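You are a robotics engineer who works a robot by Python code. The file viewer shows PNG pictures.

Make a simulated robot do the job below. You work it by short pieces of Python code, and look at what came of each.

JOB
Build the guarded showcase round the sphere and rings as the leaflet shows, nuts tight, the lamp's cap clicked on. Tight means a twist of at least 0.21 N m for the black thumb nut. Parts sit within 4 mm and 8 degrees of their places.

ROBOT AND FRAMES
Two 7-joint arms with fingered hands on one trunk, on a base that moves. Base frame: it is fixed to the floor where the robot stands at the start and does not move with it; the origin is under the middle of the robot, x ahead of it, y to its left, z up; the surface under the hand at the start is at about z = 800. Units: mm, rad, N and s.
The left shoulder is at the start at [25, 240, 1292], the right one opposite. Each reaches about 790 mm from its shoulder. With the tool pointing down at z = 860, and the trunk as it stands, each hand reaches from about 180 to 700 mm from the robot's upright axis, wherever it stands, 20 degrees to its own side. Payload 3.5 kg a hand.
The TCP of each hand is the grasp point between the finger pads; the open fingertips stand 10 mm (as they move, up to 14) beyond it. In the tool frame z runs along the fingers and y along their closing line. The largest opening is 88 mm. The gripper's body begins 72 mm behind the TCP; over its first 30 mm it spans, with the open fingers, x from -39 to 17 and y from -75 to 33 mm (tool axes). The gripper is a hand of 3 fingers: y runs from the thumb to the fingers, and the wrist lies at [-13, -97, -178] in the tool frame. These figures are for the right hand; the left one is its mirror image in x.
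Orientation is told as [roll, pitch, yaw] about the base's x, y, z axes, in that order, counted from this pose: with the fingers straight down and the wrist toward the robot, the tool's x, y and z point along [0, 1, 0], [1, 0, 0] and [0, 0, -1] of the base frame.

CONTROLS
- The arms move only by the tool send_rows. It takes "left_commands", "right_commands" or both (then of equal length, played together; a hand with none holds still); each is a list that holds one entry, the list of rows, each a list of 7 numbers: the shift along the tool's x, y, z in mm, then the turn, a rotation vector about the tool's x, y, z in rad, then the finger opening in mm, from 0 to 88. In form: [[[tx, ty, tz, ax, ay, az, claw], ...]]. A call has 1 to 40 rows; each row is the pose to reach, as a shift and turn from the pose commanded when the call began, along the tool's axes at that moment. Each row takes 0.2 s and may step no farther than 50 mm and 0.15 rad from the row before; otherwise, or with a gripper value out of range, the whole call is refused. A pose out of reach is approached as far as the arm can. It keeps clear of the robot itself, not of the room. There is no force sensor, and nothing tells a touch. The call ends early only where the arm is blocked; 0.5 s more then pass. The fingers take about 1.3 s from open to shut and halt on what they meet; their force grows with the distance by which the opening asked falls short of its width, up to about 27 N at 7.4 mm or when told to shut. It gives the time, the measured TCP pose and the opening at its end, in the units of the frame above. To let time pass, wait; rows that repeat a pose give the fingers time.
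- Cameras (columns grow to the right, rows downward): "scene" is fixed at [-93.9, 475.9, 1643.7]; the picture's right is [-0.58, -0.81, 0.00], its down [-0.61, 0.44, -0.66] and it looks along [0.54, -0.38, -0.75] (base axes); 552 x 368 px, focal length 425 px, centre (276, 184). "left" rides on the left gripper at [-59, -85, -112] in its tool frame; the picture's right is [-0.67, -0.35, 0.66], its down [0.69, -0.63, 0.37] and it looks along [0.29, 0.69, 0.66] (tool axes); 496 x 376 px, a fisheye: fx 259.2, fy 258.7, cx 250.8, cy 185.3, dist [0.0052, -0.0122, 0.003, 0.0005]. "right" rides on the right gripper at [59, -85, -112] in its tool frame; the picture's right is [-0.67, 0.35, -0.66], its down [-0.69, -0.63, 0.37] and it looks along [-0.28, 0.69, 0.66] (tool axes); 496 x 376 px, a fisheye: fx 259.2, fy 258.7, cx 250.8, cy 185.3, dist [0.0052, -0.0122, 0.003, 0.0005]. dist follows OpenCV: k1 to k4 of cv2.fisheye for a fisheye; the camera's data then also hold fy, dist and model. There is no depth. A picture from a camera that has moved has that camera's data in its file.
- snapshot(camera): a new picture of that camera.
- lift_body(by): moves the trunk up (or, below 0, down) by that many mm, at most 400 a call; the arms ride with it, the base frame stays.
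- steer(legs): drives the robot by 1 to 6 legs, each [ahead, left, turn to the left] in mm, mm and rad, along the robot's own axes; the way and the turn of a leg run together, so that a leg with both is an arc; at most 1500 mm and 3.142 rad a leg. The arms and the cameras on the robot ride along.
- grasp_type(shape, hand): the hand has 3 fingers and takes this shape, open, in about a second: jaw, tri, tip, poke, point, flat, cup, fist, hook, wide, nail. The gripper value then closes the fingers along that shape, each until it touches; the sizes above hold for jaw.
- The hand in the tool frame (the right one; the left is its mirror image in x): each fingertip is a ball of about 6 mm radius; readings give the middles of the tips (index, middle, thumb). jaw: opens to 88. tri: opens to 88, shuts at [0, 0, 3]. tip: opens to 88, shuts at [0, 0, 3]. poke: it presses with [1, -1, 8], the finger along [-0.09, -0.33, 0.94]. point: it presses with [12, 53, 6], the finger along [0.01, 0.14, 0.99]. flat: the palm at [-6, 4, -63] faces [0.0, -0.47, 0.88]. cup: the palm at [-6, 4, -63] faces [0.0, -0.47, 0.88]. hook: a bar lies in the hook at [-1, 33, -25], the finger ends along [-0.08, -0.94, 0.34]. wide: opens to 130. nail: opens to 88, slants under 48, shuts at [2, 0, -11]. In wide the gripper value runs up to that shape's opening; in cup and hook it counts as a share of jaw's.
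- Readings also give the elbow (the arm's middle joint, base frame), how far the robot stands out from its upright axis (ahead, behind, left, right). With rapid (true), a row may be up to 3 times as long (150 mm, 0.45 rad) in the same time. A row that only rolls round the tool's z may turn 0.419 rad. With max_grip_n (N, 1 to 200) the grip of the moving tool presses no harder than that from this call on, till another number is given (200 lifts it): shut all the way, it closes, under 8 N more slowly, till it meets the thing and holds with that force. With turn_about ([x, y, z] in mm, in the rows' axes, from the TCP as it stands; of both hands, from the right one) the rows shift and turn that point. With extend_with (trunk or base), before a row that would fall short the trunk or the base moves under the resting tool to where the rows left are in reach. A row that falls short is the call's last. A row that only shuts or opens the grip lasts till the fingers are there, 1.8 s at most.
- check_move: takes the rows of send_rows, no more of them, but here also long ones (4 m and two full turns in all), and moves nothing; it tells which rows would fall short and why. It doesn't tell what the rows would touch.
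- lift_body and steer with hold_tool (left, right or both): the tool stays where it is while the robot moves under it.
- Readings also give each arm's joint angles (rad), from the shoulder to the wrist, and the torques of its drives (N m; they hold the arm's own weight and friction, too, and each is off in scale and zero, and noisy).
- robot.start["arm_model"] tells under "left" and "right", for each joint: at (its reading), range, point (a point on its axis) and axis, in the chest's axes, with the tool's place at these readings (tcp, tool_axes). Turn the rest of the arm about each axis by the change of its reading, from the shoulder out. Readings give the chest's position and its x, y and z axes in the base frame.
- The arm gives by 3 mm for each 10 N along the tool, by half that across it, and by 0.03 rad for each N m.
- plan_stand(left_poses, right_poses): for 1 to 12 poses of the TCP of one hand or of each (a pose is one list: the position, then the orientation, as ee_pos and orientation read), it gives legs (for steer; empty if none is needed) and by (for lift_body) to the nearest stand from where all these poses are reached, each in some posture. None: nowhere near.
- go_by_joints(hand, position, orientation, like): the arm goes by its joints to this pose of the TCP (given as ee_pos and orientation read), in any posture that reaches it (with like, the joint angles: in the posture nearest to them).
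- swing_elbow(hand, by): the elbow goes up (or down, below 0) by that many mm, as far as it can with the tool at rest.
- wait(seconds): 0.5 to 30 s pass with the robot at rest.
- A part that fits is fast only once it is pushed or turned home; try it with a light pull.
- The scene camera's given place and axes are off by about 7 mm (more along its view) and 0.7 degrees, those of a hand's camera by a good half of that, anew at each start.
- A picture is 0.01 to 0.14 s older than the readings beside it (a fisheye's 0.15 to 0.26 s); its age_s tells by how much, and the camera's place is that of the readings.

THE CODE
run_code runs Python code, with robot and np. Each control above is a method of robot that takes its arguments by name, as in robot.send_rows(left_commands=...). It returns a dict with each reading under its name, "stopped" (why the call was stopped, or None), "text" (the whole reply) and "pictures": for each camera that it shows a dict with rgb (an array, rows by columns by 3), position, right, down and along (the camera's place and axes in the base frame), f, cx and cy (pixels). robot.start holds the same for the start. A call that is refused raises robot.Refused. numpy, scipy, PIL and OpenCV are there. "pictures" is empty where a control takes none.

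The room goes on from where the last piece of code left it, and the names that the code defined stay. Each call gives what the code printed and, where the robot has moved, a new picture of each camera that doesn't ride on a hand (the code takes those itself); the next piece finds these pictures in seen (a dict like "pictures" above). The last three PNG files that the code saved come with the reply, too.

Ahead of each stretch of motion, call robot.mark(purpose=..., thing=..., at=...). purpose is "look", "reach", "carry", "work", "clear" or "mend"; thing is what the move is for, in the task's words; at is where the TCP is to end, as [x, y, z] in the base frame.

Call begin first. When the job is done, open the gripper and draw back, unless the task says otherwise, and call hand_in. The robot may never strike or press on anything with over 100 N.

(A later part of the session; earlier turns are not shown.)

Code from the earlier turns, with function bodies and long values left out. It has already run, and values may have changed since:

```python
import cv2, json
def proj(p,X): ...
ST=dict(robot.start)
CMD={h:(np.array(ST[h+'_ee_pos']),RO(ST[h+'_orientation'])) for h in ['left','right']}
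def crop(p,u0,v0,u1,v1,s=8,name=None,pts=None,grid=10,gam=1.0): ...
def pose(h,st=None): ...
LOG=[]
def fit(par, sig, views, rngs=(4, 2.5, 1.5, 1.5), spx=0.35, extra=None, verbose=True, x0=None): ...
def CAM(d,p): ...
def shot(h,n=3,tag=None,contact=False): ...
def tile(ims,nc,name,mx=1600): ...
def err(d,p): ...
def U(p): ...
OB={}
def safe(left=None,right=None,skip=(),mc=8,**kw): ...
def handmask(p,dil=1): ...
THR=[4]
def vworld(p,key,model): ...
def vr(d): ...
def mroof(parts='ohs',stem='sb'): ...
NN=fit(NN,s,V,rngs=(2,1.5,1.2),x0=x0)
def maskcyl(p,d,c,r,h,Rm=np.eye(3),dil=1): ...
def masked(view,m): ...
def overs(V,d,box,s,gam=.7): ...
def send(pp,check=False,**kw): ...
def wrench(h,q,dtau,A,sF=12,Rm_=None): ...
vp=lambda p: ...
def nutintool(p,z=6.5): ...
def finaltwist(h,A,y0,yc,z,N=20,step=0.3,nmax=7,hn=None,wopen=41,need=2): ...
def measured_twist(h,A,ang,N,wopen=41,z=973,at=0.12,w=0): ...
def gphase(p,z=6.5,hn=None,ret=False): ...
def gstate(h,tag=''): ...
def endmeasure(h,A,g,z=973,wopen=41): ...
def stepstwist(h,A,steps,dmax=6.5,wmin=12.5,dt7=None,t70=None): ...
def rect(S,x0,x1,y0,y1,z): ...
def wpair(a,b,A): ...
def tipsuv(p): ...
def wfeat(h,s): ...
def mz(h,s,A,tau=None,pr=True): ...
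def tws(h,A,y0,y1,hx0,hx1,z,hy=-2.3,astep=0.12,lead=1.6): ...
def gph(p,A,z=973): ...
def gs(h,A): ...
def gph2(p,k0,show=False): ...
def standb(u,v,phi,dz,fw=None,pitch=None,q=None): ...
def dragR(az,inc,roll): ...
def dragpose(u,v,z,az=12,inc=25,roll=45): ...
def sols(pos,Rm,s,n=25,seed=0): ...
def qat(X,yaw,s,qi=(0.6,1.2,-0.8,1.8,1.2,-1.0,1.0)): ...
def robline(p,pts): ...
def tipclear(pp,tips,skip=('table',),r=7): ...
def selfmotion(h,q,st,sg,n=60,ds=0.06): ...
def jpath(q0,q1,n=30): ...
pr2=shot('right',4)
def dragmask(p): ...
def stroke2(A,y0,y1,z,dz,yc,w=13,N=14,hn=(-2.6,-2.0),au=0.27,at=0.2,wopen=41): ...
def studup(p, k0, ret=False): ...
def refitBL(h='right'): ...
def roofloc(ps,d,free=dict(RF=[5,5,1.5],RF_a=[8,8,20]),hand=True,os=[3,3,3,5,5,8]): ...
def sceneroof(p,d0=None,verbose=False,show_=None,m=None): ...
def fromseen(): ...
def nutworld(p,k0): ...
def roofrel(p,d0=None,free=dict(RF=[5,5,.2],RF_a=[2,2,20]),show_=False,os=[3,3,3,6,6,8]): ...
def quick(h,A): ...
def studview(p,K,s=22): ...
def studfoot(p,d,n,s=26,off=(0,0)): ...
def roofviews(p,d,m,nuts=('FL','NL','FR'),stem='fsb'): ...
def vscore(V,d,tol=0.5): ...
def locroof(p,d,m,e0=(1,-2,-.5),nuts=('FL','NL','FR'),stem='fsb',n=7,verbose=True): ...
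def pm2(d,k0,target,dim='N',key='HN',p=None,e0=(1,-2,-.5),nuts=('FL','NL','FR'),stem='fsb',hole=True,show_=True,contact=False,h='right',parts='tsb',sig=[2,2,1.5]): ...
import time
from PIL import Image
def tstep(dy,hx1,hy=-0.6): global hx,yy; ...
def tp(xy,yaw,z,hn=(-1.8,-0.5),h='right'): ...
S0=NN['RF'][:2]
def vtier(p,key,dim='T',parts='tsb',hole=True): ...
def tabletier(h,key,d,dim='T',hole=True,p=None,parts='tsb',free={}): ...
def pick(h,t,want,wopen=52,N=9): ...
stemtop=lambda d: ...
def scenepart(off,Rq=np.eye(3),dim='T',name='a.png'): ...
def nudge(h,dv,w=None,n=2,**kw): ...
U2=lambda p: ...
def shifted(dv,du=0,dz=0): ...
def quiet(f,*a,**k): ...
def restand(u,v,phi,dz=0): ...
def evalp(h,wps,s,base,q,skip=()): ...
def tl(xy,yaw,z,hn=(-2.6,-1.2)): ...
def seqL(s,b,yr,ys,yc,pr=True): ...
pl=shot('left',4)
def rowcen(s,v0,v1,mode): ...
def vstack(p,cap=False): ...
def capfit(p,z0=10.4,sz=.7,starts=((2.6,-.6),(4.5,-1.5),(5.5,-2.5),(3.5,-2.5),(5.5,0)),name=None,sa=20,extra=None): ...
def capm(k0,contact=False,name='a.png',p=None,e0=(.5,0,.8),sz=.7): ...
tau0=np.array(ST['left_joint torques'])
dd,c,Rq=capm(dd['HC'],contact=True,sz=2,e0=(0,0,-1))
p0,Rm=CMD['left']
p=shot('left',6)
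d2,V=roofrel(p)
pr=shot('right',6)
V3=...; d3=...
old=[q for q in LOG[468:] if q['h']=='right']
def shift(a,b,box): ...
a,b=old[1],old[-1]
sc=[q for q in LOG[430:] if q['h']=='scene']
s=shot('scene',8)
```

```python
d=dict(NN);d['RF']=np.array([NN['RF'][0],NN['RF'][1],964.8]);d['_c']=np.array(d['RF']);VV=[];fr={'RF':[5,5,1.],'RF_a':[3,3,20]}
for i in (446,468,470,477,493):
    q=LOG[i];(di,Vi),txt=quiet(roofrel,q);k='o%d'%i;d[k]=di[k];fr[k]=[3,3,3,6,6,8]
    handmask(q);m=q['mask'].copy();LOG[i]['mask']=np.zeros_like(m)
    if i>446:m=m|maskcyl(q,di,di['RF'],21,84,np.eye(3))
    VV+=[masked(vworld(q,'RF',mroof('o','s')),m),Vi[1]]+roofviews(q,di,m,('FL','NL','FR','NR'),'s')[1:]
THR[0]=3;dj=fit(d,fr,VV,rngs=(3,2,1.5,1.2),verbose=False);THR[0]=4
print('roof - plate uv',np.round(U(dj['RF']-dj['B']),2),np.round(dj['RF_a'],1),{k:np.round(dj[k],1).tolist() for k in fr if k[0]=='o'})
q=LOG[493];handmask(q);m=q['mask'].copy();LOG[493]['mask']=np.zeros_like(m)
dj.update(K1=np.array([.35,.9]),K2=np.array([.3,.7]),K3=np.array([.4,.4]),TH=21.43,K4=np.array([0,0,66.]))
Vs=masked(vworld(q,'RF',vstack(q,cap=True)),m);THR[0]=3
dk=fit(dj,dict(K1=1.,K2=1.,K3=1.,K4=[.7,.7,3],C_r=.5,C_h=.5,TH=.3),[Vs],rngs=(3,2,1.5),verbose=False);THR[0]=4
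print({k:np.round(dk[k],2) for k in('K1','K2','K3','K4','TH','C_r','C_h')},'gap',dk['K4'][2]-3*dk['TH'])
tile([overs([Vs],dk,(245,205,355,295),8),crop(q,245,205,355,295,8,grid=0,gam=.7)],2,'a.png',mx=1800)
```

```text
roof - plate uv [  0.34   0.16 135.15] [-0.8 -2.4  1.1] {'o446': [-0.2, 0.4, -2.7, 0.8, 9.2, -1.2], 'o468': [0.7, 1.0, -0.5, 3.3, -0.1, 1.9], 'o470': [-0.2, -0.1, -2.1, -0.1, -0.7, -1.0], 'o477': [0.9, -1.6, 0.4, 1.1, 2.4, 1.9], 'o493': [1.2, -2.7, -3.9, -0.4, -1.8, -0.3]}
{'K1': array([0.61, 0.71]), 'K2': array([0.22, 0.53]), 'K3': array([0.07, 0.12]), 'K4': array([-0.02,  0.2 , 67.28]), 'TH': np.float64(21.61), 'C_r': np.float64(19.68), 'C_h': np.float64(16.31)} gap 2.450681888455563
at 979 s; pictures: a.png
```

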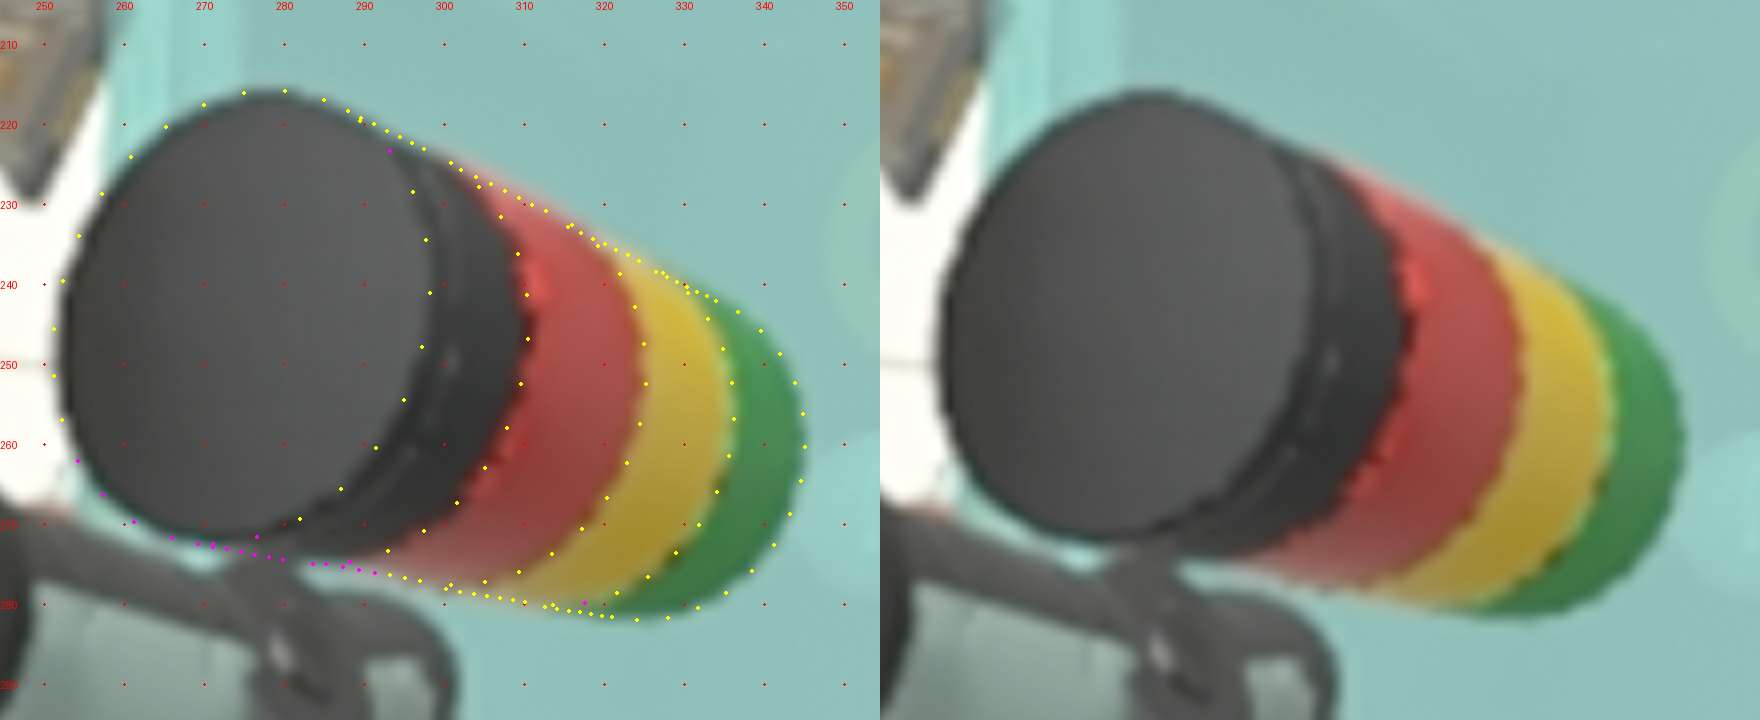

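```python
def lampfit(q,cap,show=None,e0=(0,0,0)):
    handmask(q);m=q['mask'].copy();d=dict(NN);d['o%d'%q['id']]=np.zeros(6)
    d,V=locroof(q,d,m|maskcyl(q,d,d['RF'],21,84 if cap else 66,np.eye(3)),e0,('FL','NL','FR','NR'),'s',verbose=False)
    d.update(K1=np.array([.35,.9]),K2=np.array([.3,.7]),K3=np.array([.4,.4]),TH=21.5,K4=np.array([0,0,66.]),SH=77.5,SR=7.,C_r=19.5,C_h=16.)
    Vs=masked(vworld(q,'RF',vstack(q,cap=cap)),m);THR[0]=3
    fr=dict(K1=.7,K2=.7,K3=.7,TH=.5);fr.update(dict(K4=[.2,.2,3],C_r=.4,C_h=.7) if cap else dict(SH=2.,SR=.7))
    d=fit(d,fr,[Vs],rngs=(3,2,1.5),verbose=False);THR[0]=4
    print(q['id'],np.round(err(d,q),1),{k:np.round(d[k],2).tolist() for k in fr});return d,Vs
ids=[q['id'] for q in LOG[470:] if q['h']=='left'];print([(i,round(LOG[i]['tcp'][2]),LOG[i]['st']['left_width']) for i in ids])
i0=[i for i in ids if LOG[i]['st']['left_width']>55 and 1015<LOG[i]['tcp'][2]<1030][0]
lampfit(LOG[i0],False);lampfit(LOG[493],True)
s=shot('scene',10);s0=LOG[469]
_,_,d0=sceneroof(s0);cam=CAM(d0,s)
def ring(z,r):return proj(cam,d0['RF']+np.c_[r*np.cos(np.linspace(0,6.28,24)),r*np.sin(np.linspace(0,6.28,24)),np.full(24,z)])
tile([crop(s0,316,105,350,150,18,grid=5,gam=.7,pts=np.vstack([ring(78,7),ring(43,19.4)])),crop(s,316,105,350,150,18,grid=5,gam=.7,pts=np.vstack([ring(82,19.4),ring(66,19.4),ring(43,19.4)])),crop(s,316,105,350,150,18,grid=0,gam=.7)],3,'a.png',mx=1900)
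```

```text
[(470, 1056, 43.9), (471, 847, 58.1), (472, 815, 51.1), (473, 815, 51.1), (474, 1065, 32.6), (475, 1061, 32.7), (478, 1052, 33.2), (479, 1022, 56.9), (480, 842, 60.7), (481, 810, 54.0), (482, 810, 54.0), (483, 811, 33.2), (484, 1062, 31.7), (485, 1056, 31.4), (487, 1047, 32.6), (488, 1042, 32.5), (489, 1040, 32.1), (490, 1038, 32.0), (491, 1042, 30.9), (492, 1042, 32.2), (493, 1076, 61.9)]
479 [-0.4  0.9  0.9] {'K1': [0.4, 1.15], 'K2': [0.42, 1.01], 'K3': [0.57, 0.64], 'TH': 21.39, 'SH': 77.36, 'SR': 6.93}
493 [ 1.7 -2.5 -3. ] {'K1': [0.51, 0.98], 'K2': [0.13, 0.9], 'K3': [-0.01, 0.52], 'TH': 21.74, 'K4': [0.17, 0.48, 67.05], 'C_r': 19.66, 'C_h': 16.5}
at 979 s; pictures: a.png
```

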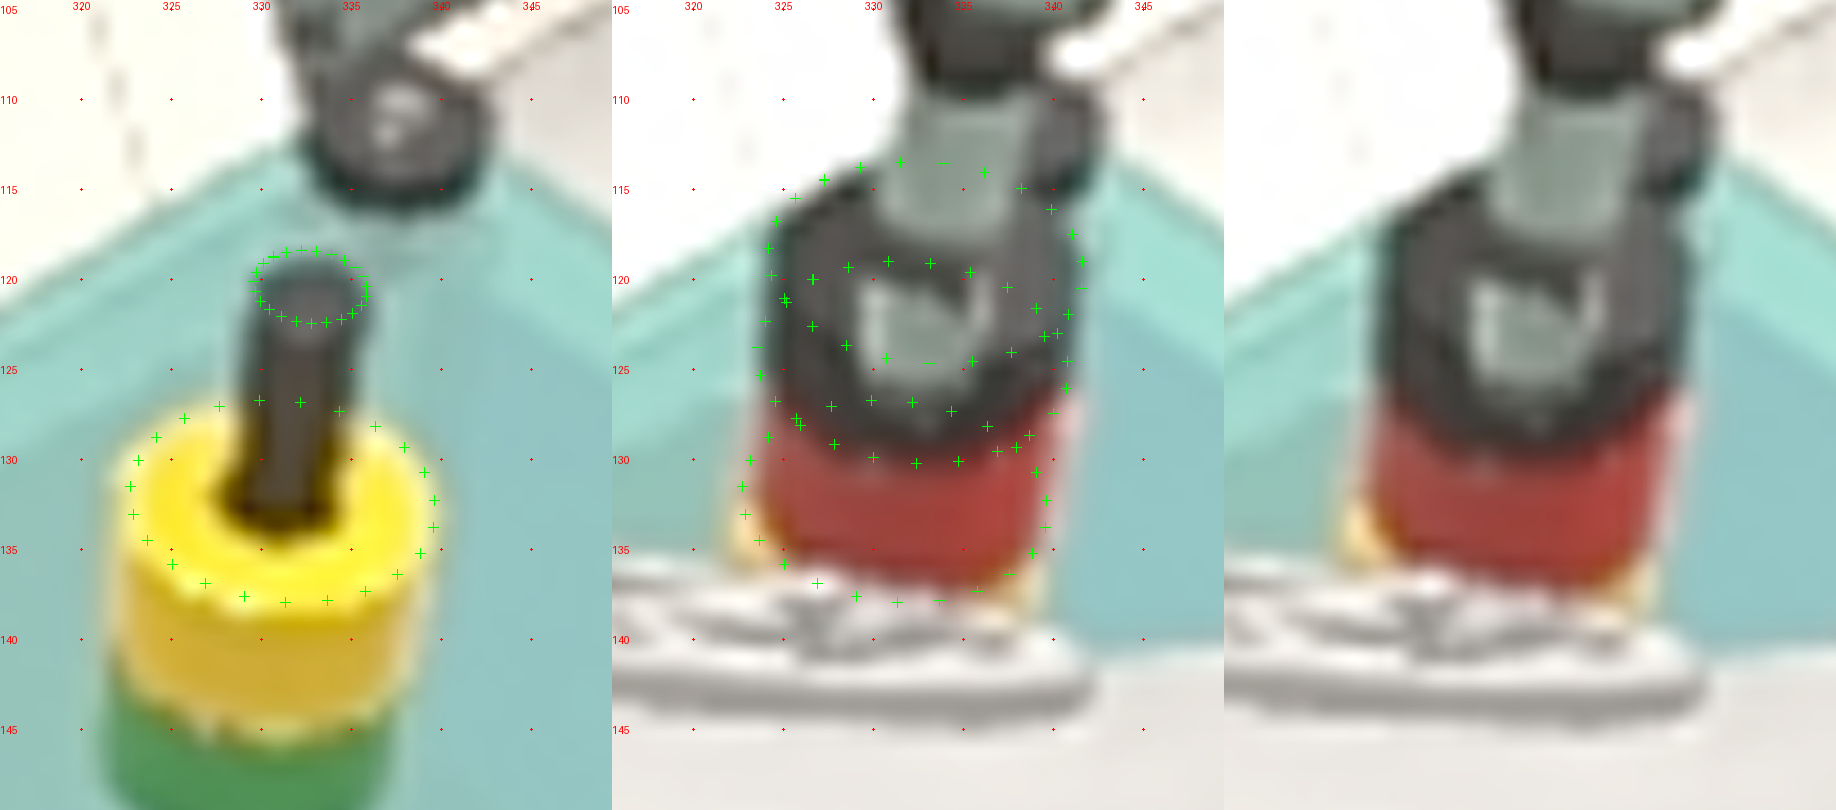

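```python
robot.mark(purpose='clear',thing='showcase',at=[400.,190.,1085.])
OB['lamp']=(np.r_[S0,1006.],np.array([20.,20,42]),OB['nutFR'][2])
wps=[([405,20,1092],-0.9,60),([410,200,1075],-0.9,60)]
r=evalp('left',wps,ST,CMD['left'],np.array(ST['left_joint angles']));print({k:r[k] for k in('n','e','sw','mg','cl','ms')})
assert r['e']<2 and r['mg']>.08
safe(left=wps,skip=('stem',));time.sleep(.6)
pl2=shot('left',6);pr2=shot('right',6);s=shot('scene',6)
roofrel(pl2)
Image.fromarray(pl2['rgb']).resize((1240,940),Image.LANCZOS).save('a.png')
tile([crop(pr2,0,0,260,170,4,grid=0),crop(s,230,80,400,190,6,grid=0)],2,'b.png',mx=2000)
```

```text
{'n': 7, 'e': np.float64(0.0), 'sw': (239, 309), 'mg': 0.01, 'cl': (60, ''), 'ms': 0.31}
Traceback (most recent call last):
  File "code454", line 5, in <module>
    assert r['e']<2 and r['mg']>.08
           ^^^^^^^^^^^^^^^^^^^^^^^^
AssertionError
at 979 s; pictures: none, as the robot has not moved
```

```python
wps=[([450,30,1080],-0.9,60),([520,175,1040],-0.9,60)]
r=evalp('left',wps,ST,CMD['left'],np.array(ST['left_joint angles']));print({k:r[k] for k in('n','e','sw','mg','cl','ms')})
assert r['e']<2 and r['mg']>.08
robot.mark(purpose='clear',thing='showcase',at=[520.,175.,1040.])
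safe(left=wps,skip=('stem',));time.sleep(.6)
pl2=shot('left',6);pr2=shot('right',6);s=shot('scene',6)
roofrel(pl2)
Image.fromarray(pl2['rgb']).resize((1240,940),Image.LANCZOS).save('a.png')
tile([crop(pr2,0,0,260,170,4,grid=0),crop(s,230,80,400,190,6,grid=0)],2,'b.png',mx=2000)
print(ST['left_width'],ST['right_width'],pose('left')[0],pose('right')[0])
```

```text
{'n': 7, 'e': np.float64(0.0), 'sw': (313, 352), 'mg': 0.29, 'cl': (60, ''), 'ms': 0.18}
8 rows: every row is in reach
  left elbow z min 1202 end [ 316.45  500.3  1245.13] q [ 0.55  1.37 -0.66  2.06  1.48 -1.01  0.54] | clear {}
t 981.5
left cmd [ 520.  175. 1040.] [ 0.   0.  -0.9] read-cmd [ 1.3 -1.8  0.7] [-0.  4.  1.] fk-cmd [-1.74 -2.03  2.31] w 61.9 
   elb [319.3, 500.3, 1243.4] q [0.545, 1.365, -0.656, 2.066, 1.48, -1.023, 0.552] tau [13.05, 6.85, 5.68, 0.84, 0.09, 0.22, -0.18]
497 left yaw -0.9 roof-plate uv [  0.5   -2.34 135.56] [2.5 0.4 0.1] n [54, 28] rms [0.2, 0.24] own [ 1.   2.8 -2.  -6.5  2.1 -4.9]
61.9 58.6 [ 521.3  173.2 1040.7] [ 313.5 -415.8 1077.2]
at 982 s; pictures: scene, a.png, b.png
```

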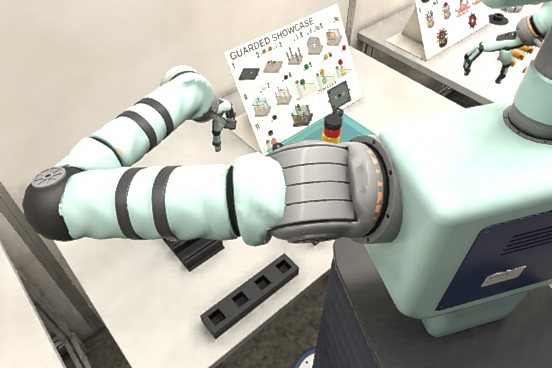

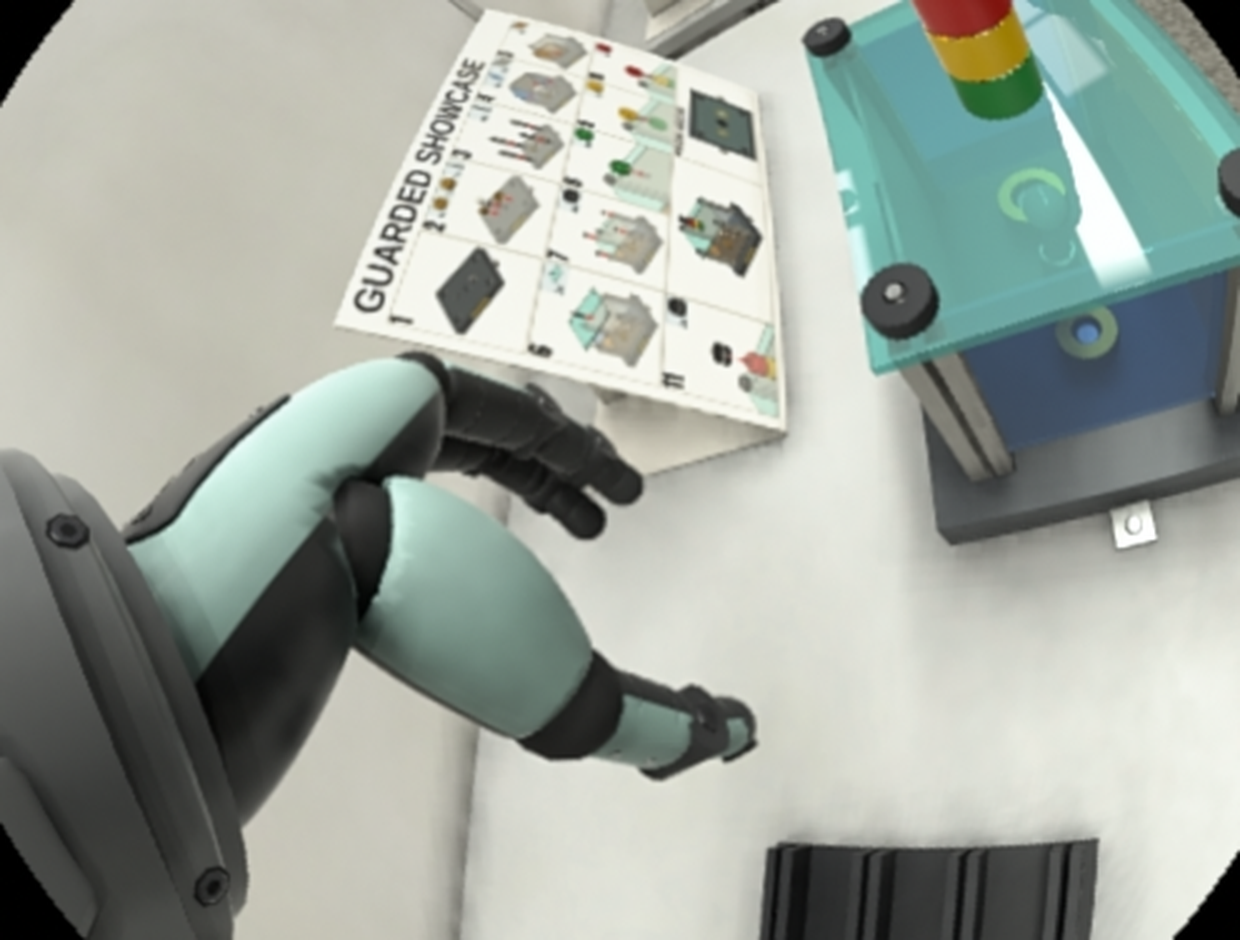

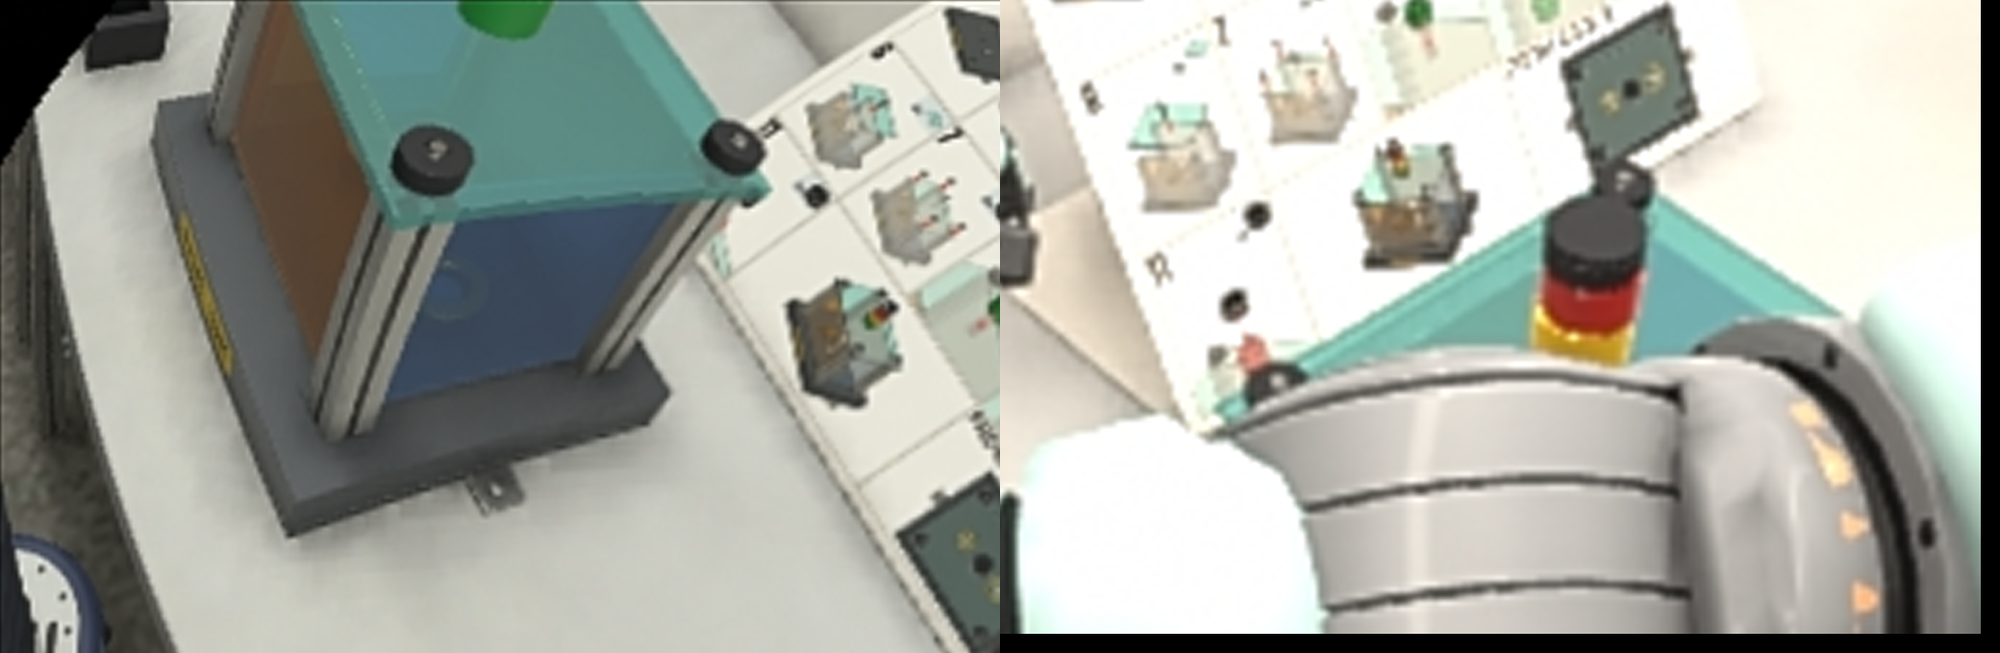

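Request:
hand_in()

```text
Handed in.
```

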